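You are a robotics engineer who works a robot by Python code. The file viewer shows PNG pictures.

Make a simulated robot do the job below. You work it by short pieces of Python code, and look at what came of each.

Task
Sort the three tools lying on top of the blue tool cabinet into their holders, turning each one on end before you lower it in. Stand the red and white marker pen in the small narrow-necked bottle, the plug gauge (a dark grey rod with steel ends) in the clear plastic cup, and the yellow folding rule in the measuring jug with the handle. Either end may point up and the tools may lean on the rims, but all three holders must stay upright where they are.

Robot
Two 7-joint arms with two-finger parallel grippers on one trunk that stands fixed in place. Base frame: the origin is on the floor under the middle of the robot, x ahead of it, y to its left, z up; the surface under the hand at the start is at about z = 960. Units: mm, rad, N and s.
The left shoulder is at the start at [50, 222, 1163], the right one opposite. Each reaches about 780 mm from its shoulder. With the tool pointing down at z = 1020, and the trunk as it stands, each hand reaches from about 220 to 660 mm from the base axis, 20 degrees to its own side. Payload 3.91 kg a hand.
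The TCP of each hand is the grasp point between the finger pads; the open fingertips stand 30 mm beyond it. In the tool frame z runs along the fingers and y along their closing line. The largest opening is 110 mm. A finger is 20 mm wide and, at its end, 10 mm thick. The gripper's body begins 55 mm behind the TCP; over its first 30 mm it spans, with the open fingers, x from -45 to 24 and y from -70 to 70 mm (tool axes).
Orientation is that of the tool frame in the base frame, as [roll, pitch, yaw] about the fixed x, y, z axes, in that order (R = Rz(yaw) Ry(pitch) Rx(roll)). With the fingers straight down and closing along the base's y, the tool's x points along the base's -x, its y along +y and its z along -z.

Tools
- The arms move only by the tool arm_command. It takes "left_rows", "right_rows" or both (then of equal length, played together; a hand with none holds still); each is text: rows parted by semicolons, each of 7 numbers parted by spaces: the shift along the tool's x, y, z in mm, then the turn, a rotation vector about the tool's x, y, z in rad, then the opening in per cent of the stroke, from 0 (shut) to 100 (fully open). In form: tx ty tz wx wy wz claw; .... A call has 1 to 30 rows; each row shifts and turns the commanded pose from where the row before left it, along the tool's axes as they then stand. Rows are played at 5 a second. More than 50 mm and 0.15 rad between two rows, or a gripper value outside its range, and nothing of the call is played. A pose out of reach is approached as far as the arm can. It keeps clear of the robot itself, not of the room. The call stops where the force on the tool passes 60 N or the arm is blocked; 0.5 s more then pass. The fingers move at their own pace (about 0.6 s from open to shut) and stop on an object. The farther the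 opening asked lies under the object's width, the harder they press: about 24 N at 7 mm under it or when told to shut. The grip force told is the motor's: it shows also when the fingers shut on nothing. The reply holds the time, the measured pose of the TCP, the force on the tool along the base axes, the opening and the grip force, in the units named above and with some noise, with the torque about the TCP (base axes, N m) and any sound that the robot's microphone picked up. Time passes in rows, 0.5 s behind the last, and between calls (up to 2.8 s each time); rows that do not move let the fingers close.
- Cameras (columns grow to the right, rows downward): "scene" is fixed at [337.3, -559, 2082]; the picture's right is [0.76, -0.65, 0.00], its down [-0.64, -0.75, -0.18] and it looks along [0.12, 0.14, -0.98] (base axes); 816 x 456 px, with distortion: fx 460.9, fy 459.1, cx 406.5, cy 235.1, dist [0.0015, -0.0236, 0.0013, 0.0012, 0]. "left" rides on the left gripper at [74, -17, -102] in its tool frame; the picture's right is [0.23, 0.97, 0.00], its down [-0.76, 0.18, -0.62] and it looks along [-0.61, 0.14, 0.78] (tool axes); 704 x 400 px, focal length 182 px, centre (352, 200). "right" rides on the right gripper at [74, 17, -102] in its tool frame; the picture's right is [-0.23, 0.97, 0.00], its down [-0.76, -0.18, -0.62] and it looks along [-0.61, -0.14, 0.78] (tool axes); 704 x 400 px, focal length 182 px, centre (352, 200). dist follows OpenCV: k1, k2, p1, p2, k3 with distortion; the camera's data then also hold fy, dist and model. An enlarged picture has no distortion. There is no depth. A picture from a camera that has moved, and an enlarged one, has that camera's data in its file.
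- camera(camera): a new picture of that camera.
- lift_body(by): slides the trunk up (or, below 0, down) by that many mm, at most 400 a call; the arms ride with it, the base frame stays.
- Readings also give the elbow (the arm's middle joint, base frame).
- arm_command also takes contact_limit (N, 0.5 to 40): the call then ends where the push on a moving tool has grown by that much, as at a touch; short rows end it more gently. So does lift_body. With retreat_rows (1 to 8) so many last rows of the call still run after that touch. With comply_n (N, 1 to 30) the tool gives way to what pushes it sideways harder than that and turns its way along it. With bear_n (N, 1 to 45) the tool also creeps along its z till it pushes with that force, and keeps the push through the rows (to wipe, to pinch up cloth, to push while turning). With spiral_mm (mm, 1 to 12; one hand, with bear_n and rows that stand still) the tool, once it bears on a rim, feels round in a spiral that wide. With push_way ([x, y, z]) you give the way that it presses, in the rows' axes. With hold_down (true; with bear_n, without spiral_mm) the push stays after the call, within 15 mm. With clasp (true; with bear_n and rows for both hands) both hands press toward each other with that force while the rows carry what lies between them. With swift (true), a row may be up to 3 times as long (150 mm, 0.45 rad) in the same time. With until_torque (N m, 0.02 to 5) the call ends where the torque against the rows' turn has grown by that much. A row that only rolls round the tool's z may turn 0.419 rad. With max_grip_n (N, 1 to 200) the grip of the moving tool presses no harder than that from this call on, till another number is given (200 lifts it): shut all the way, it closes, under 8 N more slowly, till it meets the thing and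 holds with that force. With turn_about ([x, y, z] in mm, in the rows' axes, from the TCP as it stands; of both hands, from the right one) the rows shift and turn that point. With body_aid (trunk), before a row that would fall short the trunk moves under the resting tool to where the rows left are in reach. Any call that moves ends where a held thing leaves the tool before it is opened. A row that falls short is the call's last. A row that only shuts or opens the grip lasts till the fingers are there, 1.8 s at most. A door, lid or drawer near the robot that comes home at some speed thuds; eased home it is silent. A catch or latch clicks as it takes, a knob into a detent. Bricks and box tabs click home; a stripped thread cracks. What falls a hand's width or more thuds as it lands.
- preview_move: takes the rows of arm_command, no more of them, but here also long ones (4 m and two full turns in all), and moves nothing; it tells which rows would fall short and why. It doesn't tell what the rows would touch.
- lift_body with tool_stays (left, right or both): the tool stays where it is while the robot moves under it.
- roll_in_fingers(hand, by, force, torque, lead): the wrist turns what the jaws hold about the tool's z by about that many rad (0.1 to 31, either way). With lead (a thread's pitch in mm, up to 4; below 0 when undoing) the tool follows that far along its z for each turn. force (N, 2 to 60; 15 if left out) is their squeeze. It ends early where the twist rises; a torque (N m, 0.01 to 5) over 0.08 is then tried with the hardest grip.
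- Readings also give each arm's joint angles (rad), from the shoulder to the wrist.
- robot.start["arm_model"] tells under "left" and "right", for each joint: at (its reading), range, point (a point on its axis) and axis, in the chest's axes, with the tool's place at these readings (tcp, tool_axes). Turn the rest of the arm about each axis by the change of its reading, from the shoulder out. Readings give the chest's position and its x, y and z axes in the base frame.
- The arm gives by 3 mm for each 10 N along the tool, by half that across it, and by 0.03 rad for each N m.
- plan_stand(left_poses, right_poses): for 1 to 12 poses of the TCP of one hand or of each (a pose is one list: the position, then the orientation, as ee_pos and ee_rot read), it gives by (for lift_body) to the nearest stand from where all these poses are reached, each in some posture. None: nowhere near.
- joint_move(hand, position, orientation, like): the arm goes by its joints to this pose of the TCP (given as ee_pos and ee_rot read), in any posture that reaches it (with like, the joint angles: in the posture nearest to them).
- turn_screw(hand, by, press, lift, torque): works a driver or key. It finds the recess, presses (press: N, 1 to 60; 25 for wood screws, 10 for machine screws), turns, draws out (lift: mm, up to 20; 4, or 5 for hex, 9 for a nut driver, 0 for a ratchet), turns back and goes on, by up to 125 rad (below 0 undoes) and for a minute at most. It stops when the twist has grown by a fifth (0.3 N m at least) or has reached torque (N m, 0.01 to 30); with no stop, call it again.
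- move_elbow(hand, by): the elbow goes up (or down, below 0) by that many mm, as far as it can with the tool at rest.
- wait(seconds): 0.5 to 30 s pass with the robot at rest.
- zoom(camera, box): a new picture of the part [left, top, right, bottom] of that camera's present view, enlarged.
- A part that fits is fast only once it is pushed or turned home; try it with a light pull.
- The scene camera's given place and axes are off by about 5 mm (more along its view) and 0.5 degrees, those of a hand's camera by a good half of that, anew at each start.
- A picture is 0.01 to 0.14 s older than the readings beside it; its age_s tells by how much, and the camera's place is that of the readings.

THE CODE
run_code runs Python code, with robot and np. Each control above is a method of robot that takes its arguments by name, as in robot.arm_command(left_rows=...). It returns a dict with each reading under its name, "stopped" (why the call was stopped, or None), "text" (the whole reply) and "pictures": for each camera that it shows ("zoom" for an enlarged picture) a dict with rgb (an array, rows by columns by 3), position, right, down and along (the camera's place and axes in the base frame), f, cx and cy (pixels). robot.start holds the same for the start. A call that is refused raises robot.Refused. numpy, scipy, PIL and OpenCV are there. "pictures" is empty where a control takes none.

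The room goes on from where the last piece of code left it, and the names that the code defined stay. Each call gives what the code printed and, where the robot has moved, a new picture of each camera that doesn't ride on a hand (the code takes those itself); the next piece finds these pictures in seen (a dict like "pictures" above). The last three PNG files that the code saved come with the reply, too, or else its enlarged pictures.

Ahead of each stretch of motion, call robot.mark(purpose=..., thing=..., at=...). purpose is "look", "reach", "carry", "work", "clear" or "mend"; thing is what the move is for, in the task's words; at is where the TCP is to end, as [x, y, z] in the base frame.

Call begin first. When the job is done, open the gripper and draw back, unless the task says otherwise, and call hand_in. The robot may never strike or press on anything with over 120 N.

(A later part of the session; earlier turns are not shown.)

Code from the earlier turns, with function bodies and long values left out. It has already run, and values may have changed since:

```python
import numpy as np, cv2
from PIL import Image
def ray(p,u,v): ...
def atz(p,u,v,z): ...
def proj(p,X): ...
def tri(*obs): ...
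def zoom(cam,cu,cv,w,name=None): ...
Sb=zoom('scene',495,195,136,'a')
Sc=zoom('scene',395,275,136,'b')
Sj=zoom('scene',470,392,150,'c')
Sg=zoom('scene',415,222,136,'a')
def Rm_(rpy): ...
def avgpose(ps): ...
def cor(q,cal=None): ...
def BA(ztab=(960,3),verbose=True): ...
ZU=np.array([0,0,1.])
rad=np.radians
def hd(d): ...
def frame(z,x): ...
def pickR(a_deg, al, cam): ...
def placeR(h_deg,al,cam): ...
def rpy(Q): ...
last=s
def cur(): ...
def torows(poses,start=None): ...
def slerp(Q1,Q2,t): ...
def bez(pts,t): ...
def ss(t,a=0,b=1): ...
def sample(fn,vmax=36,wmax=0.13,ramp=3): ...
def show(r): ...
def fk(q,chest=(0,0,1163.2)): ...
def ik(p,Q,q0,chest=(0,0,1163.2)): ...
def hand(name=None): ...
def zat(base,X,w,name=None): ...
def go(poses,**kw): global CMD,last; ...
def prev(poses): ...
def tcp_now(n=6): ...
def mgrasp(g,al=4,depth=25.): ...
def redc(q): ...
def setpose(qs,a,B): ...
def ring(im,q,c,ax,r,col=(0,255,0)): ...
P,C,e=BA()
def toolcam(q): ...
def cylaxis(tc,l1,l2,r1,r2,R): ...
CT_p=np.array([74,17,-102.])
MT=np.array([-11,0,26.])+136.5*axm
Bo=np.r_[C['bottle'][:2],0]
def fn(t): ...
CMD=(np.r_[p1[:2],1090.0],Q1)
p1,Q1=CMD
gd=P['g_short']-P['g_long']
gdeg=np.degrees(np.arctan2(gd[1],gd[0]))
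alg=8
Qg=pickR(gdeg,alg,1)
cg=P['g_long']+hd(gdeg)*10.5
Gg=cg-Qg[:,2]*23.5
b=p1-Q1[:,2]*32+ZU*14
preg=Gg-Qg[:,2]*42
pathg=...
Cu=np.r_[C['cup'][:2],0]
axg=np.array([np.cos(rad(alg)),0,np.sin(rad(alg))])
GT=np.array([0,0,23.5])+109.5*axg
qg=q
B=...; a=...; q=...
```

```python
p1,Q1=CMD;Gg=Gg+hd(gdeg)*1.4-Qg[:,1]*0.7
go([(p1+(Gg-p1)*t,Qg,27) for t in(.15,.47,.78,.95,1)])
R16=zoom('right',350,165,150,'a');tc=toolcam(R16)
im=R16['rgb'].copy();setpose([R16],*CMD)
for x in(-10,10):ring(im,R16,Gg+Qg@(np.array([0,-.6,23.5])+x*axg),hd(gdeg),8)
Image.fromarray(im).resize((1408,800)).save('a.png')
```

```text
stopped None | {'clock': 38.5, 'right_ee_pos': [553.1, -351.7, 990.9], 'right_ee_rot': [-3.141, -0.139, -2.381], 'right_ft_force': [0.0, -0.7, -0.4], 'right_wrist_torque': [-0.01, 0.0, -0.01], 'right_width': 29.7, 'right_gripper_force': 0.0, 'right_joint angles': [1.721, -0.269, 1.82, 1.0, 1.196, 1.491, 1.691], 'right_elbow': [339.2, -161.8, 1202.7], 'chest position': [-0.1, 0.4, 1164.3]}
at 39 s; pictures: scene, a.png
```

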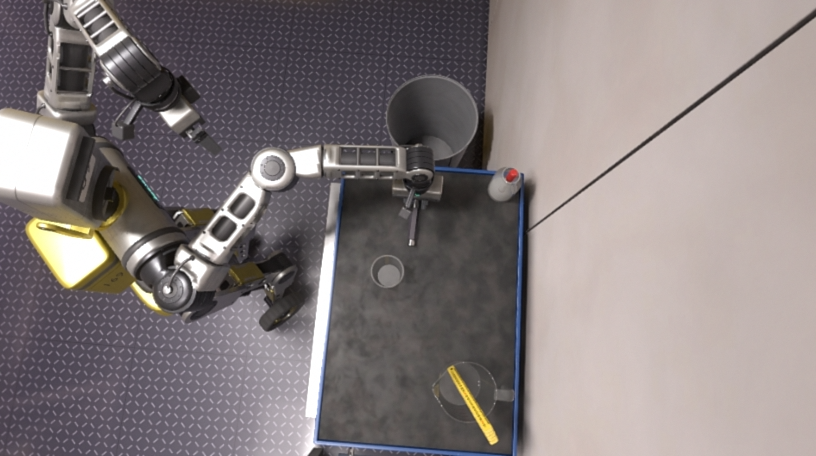

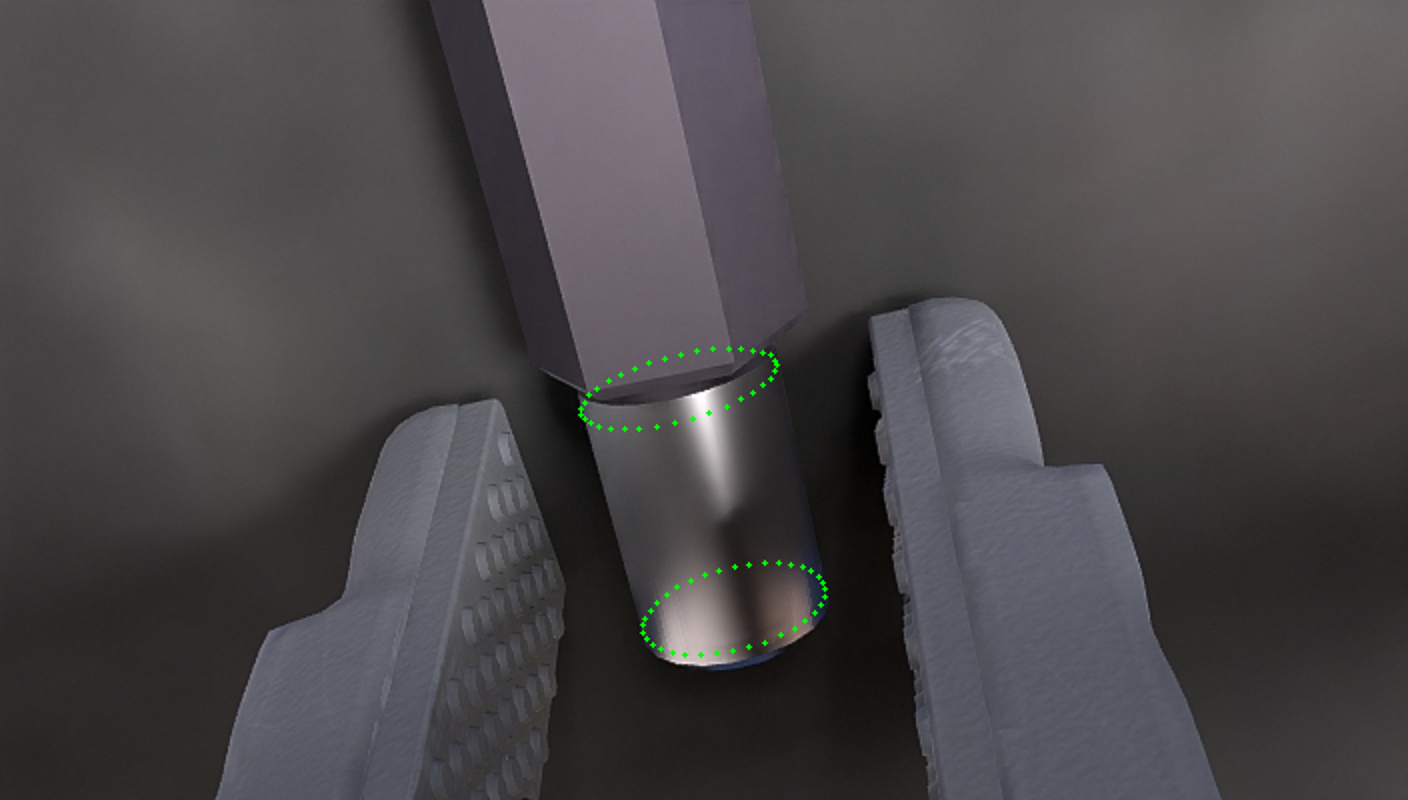

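```python
go([(Gg,Qg,0)],max_grip_n=200)
R17=hand('a');R17a=zoom('right',340,110,350,'b')
GT=np.array([0,0,23.5])+108.2*axg
hc=8;Qc=placeR(hc,alg,1);f0=Gg+Qg@GT;f1=Cu+ZU*1080
def fn(t):
    Q=slerp(Qg,Qc,ss(t,-.08,.92)-ss(0,-.08,.92)*(1-ss(t,0,.92)));f=bez([f0,f0+[0,0,55],f1+[75,22,48],f1],t);return f-Q@GT,Q,0
path=sample(fn,vmax=28,wmax=.115,ramp=3.5)
q=np.array(last['right_joint angles'])
for a,B,w in path:
    f=a+B@GT;q,er=ik(a,B,q);cm=a+B@CT_p;print(a.round(),f.round(),'cup',round(np.linalg.norm(f[:2]-Cu[:2])),'cam',cm.round(),round(np.linalg.norm(cm[:2]-Cu[:2])),q.round(2))
print(len(path),prev(path+[(path[-1][0]-[0,0,120],Qc,0)]))
```

```text
stopped None | {'clock': 39.1, 'right_ee_pos': [553.2, -351.6, 990.9], 'right_ee_rot': [-3.141, -0.139, -2.381], 'right_ft_force': [-0.4, -0.1, 0.4], 'right_mean force': [0.15, -0.35, -0.05], 'right_wrist_torque': [0.03, -0.01, -0.01], 'right_width': 15.3, 'right_gripper_force': 24.2, 'right_joint angles': [1.721, -0.269, 1.822, 1.002, 1.196, 1.491, 1.691], 'right_elbow': [339.2, -161.8, 1202.7], 'chest position': [-0.1, 0.4, 1164.3]}
[ 552. -350.  998.] [ 471. -426.  973.] cup 90 cam [ 495. -379. 1108.] 131 [ 1.74 -0.27  1.82  1.02  1.2   1.49  1.69]
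[ 552. -352. 1011.] [ 471. -426.  981.] cup 90 cam [ 490. -382. 1118.] 125 [ 1.77 -0.28  1.82  1.07  1.23  1.48  1.67]
[ 550. -355. 1031.] [ 470. -426.  992.] cup 89 cam [ 480. -387. 1132.] 113 [ 1.83 -0.29  1.83  1.14  1.27  1.47  1.63]
[ 547. -360. 1054.] [ 469. -426. 1004.] cup 88 cam [ 466. -394. 1146.] 98 [ 1.9  -0.3   1.84  1.24  1.33  1.45  1.58]
[ 543. -365. 1076.] [ 468. -426. 1015.] cup 87 cam [ 452. -401. 1157.] 83 [ 1.96 -0.31  1.85  1.33  1.39  1.43  1.52]
[ 537. -371. 1095.] [ 466. -426. 1025.] cup 86 cam [ 437. -407. 1166.] 67 [ 2.02 -0.31  1.86  1.42  1.46  1.42  1.47]
[ 529. -377. 1114.] [ 464. -426. 1034.] cup 84 cam [ 422. -412. 1173.] 52 [ 2.08 -0.31  1.86  1.51  1.52  1.42  1.42]
[ 520. -383. 1131.] [ 462. -427. 1043.] cup 82 cam [ 407. -417. 1177.] 38 [ 2.13 -0.3   1.87  1.59  1.59  1.42  1.36]
[ 510. -389. 1146.] [ 460. -427. 1051.] cup 79 cam [ 392. -422. 1180.] 26 [ 2.19 -0.29  1.88  1.67  1.66  1.43  1.31]
[ 499. -396. 1160.] [ 457. -427. 1059.] cup 76 cam [ 377. -426. 1181.] 21 [ 2.24 -0.28  1.88  1.75  1.73  1.44  1.25]
[ 486. -403. 1172.] [ 453. -428. 1066.] cup 73 cam [ 362. -429. 1180.] 27 [ 2.29 -0.26  1.89  1.83  1.8   1.46  1.2 ]
[ 472. -409. 1183.] [ 449. -429. 1073.] cup 69 cam [ 347. -432. 1177.] 38 [ 2.33 -0.23  1.89  1.91  1.86  1.49  1.14]
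[ 457. -416. 1192.] [ 444. -430. 1080.] cup 64 cam [ 333. -434. 1173.] 52 [ 2.37 -0.2   1.9   1.98  1.92  1.53  1.08]
[ 440. -423. 1199.] [ 438. -431. 1085.] cup 57 cam [ 318. -436. 1167.] 66 [ 2.41 -0.17  1.9   2.05  1.98  1.58  1.02]
[ 421. -430. 1204.] [ 430. -433. 1090.] cup 48 cam [ 302. -437. 1159.] 82 [ 2.45 -0.12  1.9   2.13  2.03  1.64  0.95]
[ 396. -439. 1204.] [ 415. -437. 1092.] cup 34 cam [ 282. -439. 1149.] 102 [ 2.49 -0.05  1.89  2.2   2.06  1.71  0.88]
[ 376. -445. 1200.] [ 399. -441. 1088.] cup 17 cam [ 264. -443. 1141.] 119 [2.5  0.01 1.86 2.24 2.04 1.77 0.82]
[ 364. -448. 1194.] [ 387. -445. 1083.] cup 5 cam [ 252. -447. 1135.] 131 [2.5  0.04 1.84 2.25 2.01 1.8  0.78]
[ 360. -449. 1191.] [ 383. -446. 1080.] cup 0 cam [ 247. -448. 1132.] 136 [2.5  0.05 1.83 2.26 2.   1.82 0.77]
19 every row is in reach
at 39 s; pictures: scene, a.png, b.png
```

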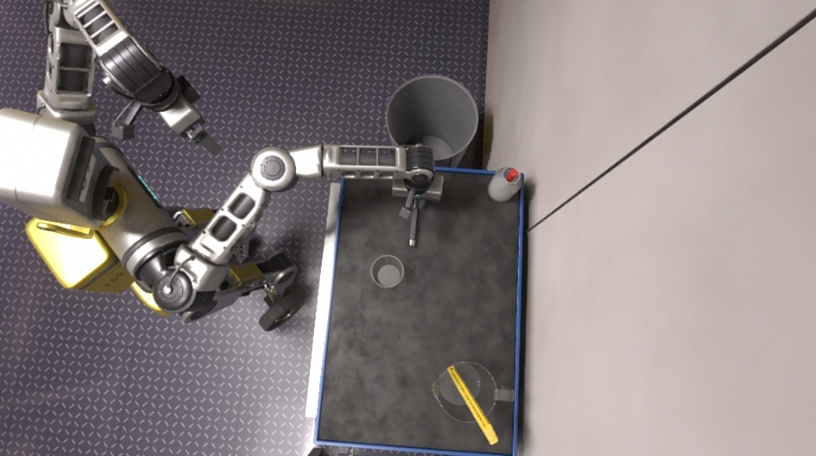

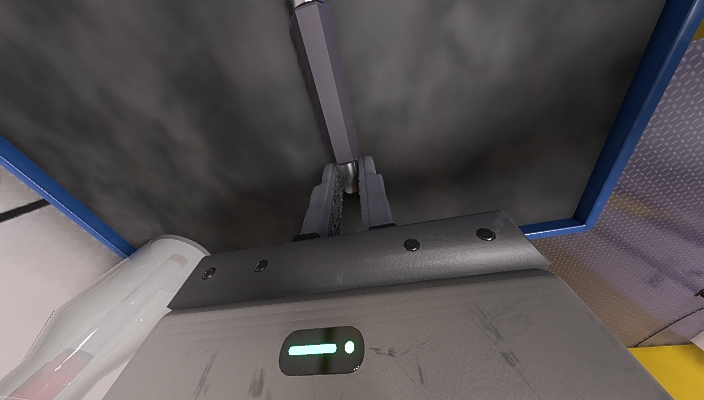

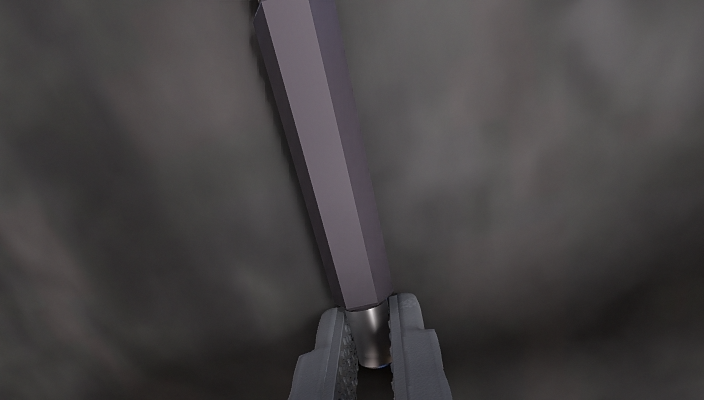

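```python
robot.mark(purpose='carry',thing='plug gauge',at=(path[-1][0]-[0,0,118]).tolist())
go(path)
R18=hand();R18a=zoom('right',340,110,350);setpose([R18,R18a],*CMD)
Image.fromarray(np.vstack([R18['rgb'],R18a['rgb']])).save('a.png')
S18=zoom('scene',385,262,136);S18['cam']='scene'
a,B=CMD;im=S18['rgb'].copy();ft=a+B@GT;tp=a+B@(GT-120.2*axg)
ring(im,S18,ft,ZU,8);ring(im,S18,tp,ZU,8,(0,0,255));ring(im,S18,Cu+[0,0,C['cup'][2]],ZU,37,(255,255,0));Image.fromarray(im).save('b.png')
L18=zoom('left',120,130,200);L18['cam']='left';im=L18['rgb'].copy();ring(im,L18,ft,ZU,8);ring(im,L18,Cu+[0,0,C['cup'][2]],ZU,37,(255,255,0));Image.fromarray(im).save('c.png')
```

```text
stopped None | {'clock': 43.3, 'right_ee_pos': [362.2, -452.2, 1192.0], 'right_ee_rot': [-3.128, 1.43, -2.989], 'right_ft_force': [0.8, -0.6, -1.4], 'right_wrist_torque': [-0.01, 0.05, 0.02], 'right_width': 15.3, 'right_gripper_force': 24.0, 'right_joint angles': [2.55, 0.073, 1.862, 2.246, 1.974, 1.759, 0.744], 'right_elbow': [219.1, -264.5, 1404.6], 'chest position': [-0.0, 0.1, 1164.0]}
at 43 s; pictures: scene, a.png, b.png, c.png
```

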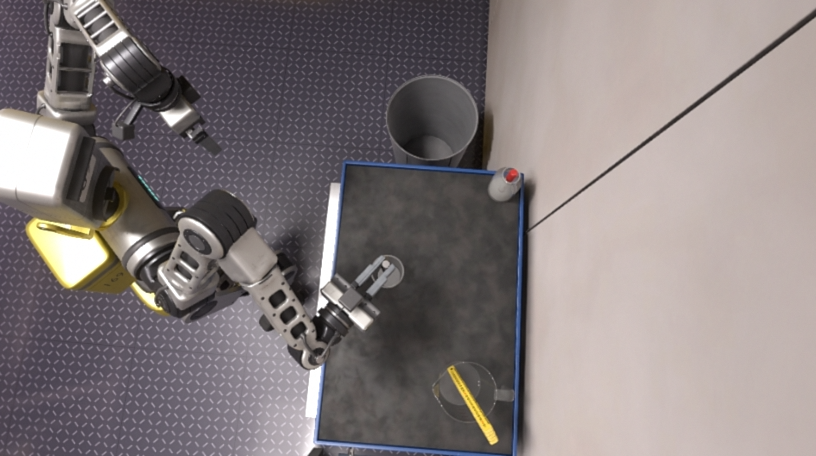

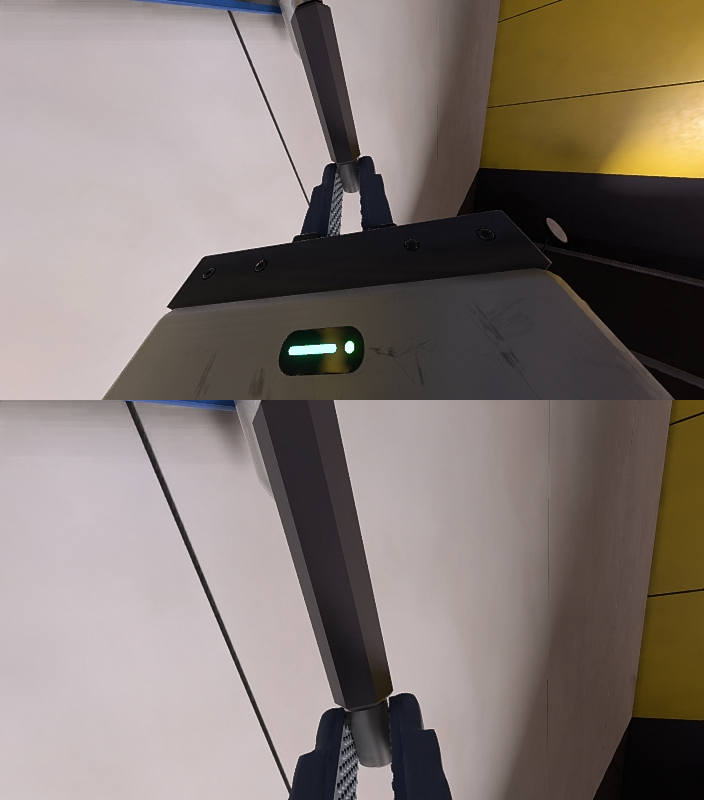

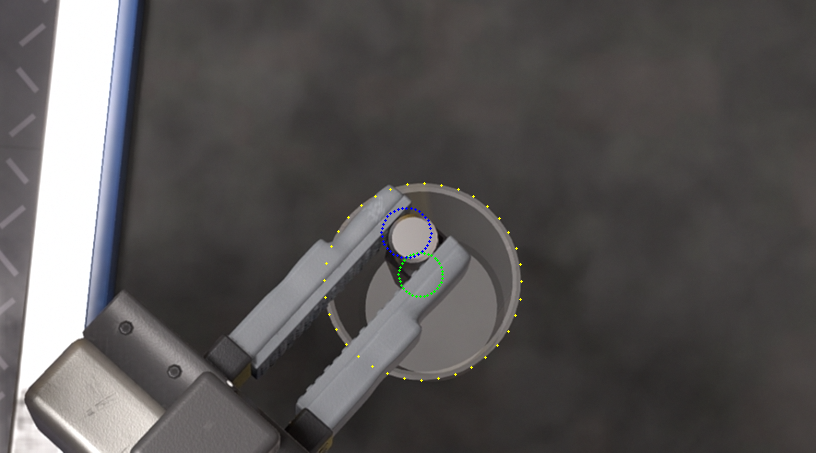

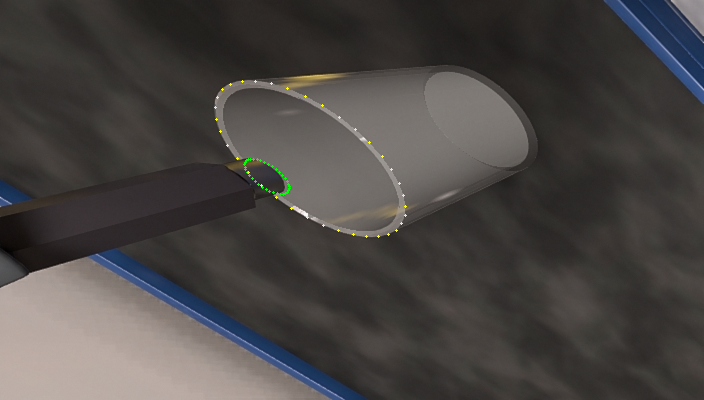

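```python
p1,Q1=CMD;Q2=placeR(hc,alg+0.7,1)
path=sample(lambda t:(p1+np.array([0,2.3,0])*ss(t,0,.4)-ZU*109*t,slerp(Q1,Q2,t),0),vmax=20,ramp=3)
pv=prev(path);print(len(path),pv)
go(path)
if not last['stopped']:
    p1,Q1=CMD
    go([(p1-ZU*1.5*i,Q1,0) for i in range(1,10)],contact_limit=2.2)
a,B=cur();print(a+B@GT)
R19=hand('a');L19=zoom('left',120,130,160,'b')
```

```text
9 every row is in reach
stopped None | {'clock': 45.4, 'right_ee_pos': [362.6, -449.1, 1083.0], 'right_ee_rot': [-3.137, 1.415, -3.0], 'right_ft_force': [-0.3, -0.7, -2.1], 'right_wrist_torque': [0.0, 0.05, 0.03], 'right_width': 15.3, 'right_gripper_force': 24.1, 'right_joint angles': [2.461, 0.386, 2.11, 2.26, 2.012, 1.7, 0.349], 'right_elbow': [226.9, -350.8, 1367.6], 'chest position': [0.1, 0.3, 1164.6]}
stopped stopped in row 6 (right hand): the force on the tool changed by as much as was asked; the commanded pose now lies on the row's line, as far along as the tool got | {'clock': 47.1, 'right_ee_pos': [360.9, -448.1, 1075.7], 'right_ee_rot': [-3.14, 1.42, -3.0], 'right_ft_force': [0.7, 0.1, 0.4], 'right_wrist_torque': [0.01, -0.03, 0.0], 'right_width': 15.3, 'right_gripper_force': 24.0, 'right_joint angles': [2.445, 0.408, 2.122, 2.255, 2.016, 1.707, 0.328], 'right_elbow': [229.3, -355.8, 1362.9], 'chest position': [-0.1, 0.4, 1164.6]}
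["stopped in row 6 (right hand): the force on the tool changed by as much as was asked; the commanded pose now lies on the row's line, as far along as the tool got"]
[ 382.713 -445.053  963.976]
at 47 s; pictures: scene, a.png, b.png
```

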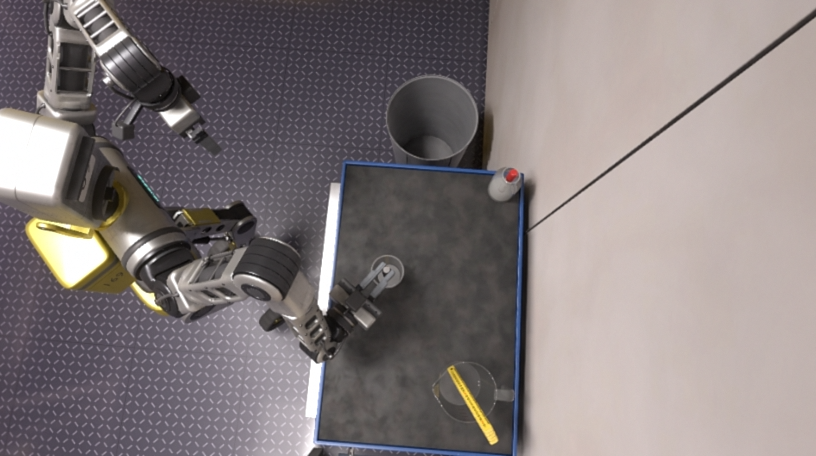

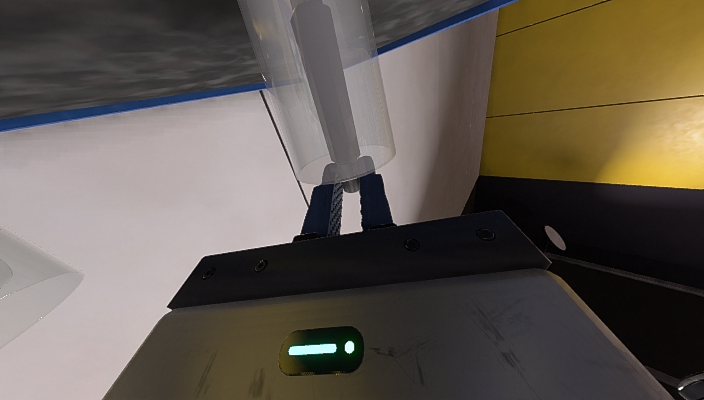

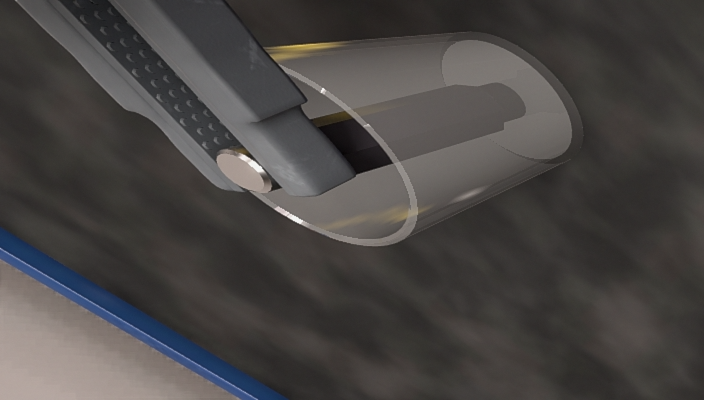

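```python
p1,Q1=CMD;end=p1-hd(hc)*45+ZU*105
path=[(p1,Q1,18),(p1,Q1,30)]+sample(lambda t:(bez([p1,p1-hd(hc)*22+ZU*30,end],t),slerp(Q1,placeR(hc,25,1),ss(t,.2,1)),45+45*ss(t,0,.6)),vmax=28,ramp=2.5)
pv=prev(path);print(len(path),pv)
if pv.startswith('every'):
    robot.mark(purpose='clear',thing='plug gauge',at=end.tolist())
    go(path)
    Fb=zoom('scene',495,195,136);Fc=zoom('scene',395,275,136);Fj=zoom('scene',470,392,150)
    Image.fromarray(np.vstack([np.hstack([x['rgb'][:,180:680] for x in r]) for r in((Sb,Sc,Sj),(Fb,Fc,Fj))])).save('a.png')
    zoom('left',130,150,260,'b')
```

```text
9 every row is in reach
stopped None | {'clock': 49.8, 'right_ee_pos': [316.1, -453.9, 1179.7], 'right_ee_rot': [3.129, 1.133, -3.011], 'right_ft_force': [0.0, -0.2, -0.5], 'right_wrist_torque': [-0.03, -0.02, 0.02], 'right_width': 99.6, 'right_gripper_force': 0.1, 'right_joint angles': [2.595, 0.003, 1.691, 2.248, 1.644, 1.641, 0.826], 'right_elbow': [207.3, -243.4, 1417.2], 'chest position': [-0.0, 0.4, 1164.6]}
at 50 s; pictures: scene, a.png, b.png
```

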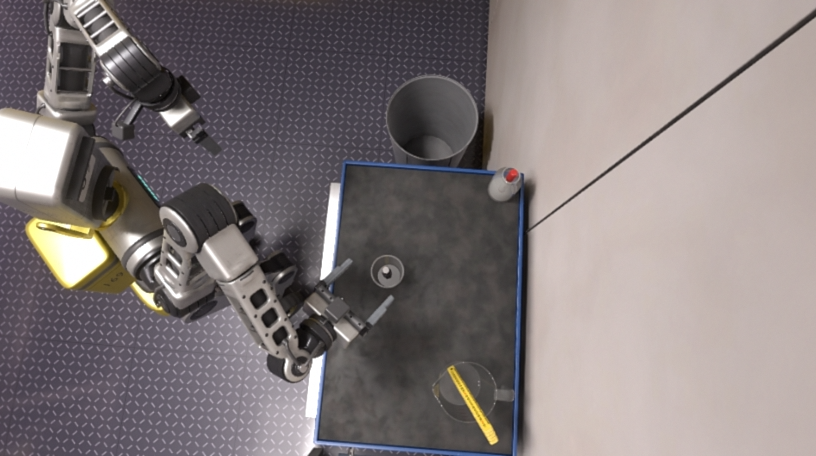

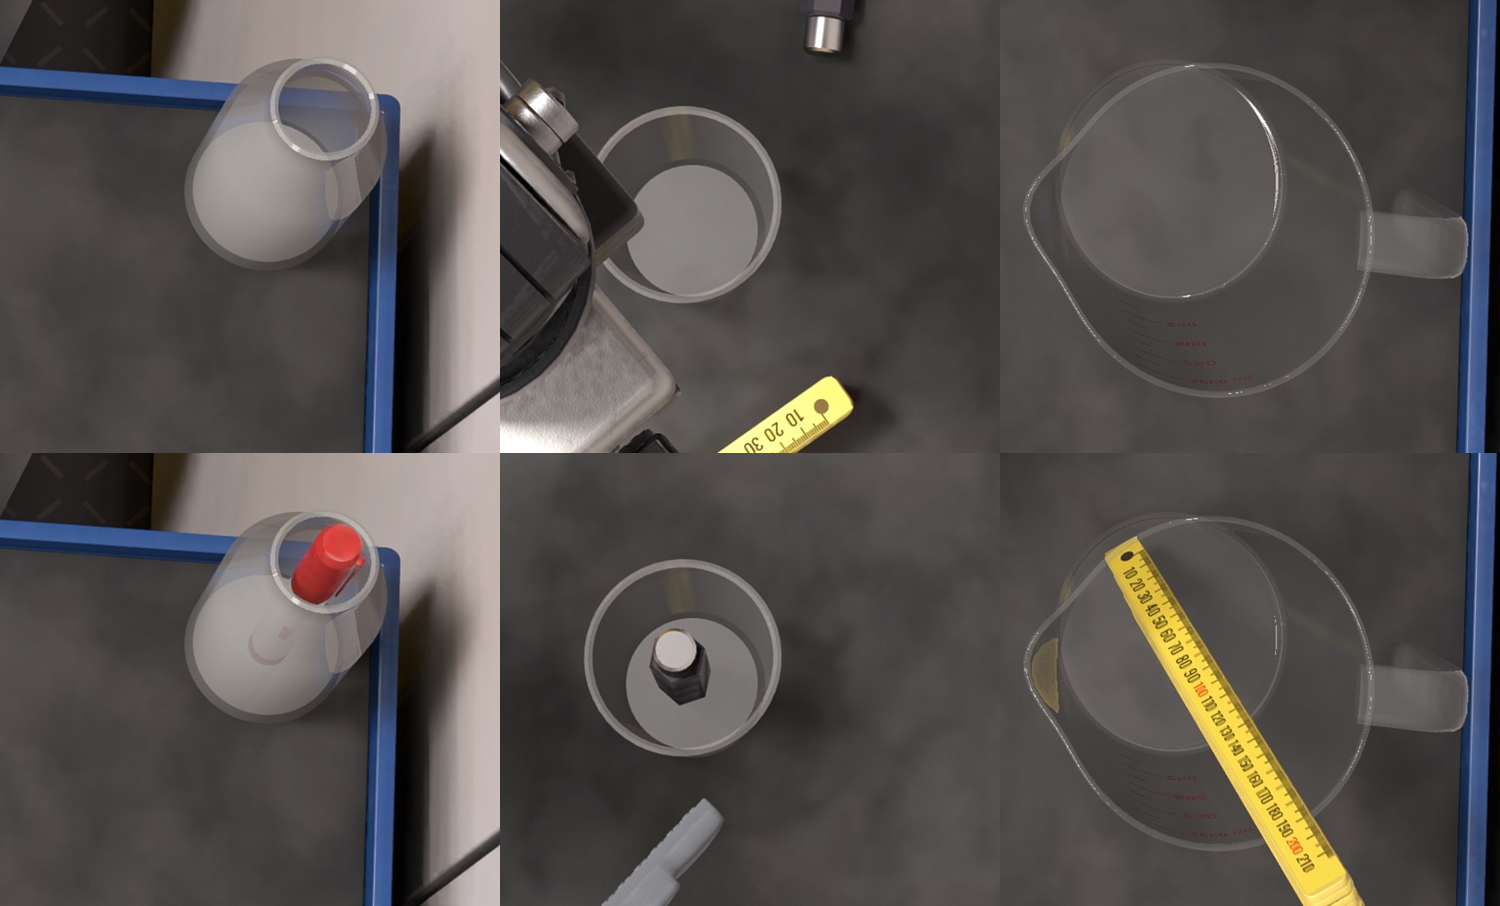

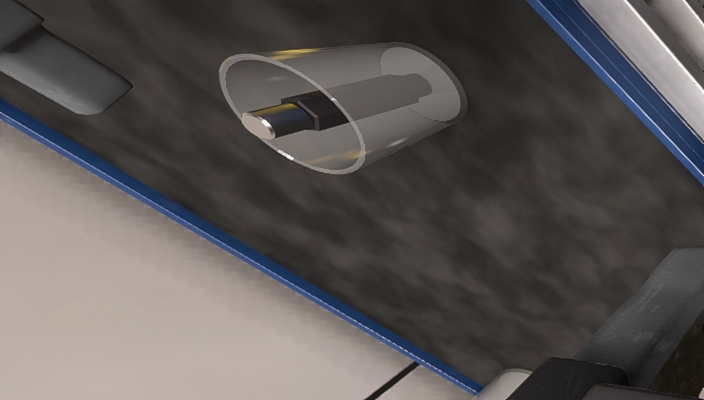

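Request:
hand_in()

```text
Handed in.
```

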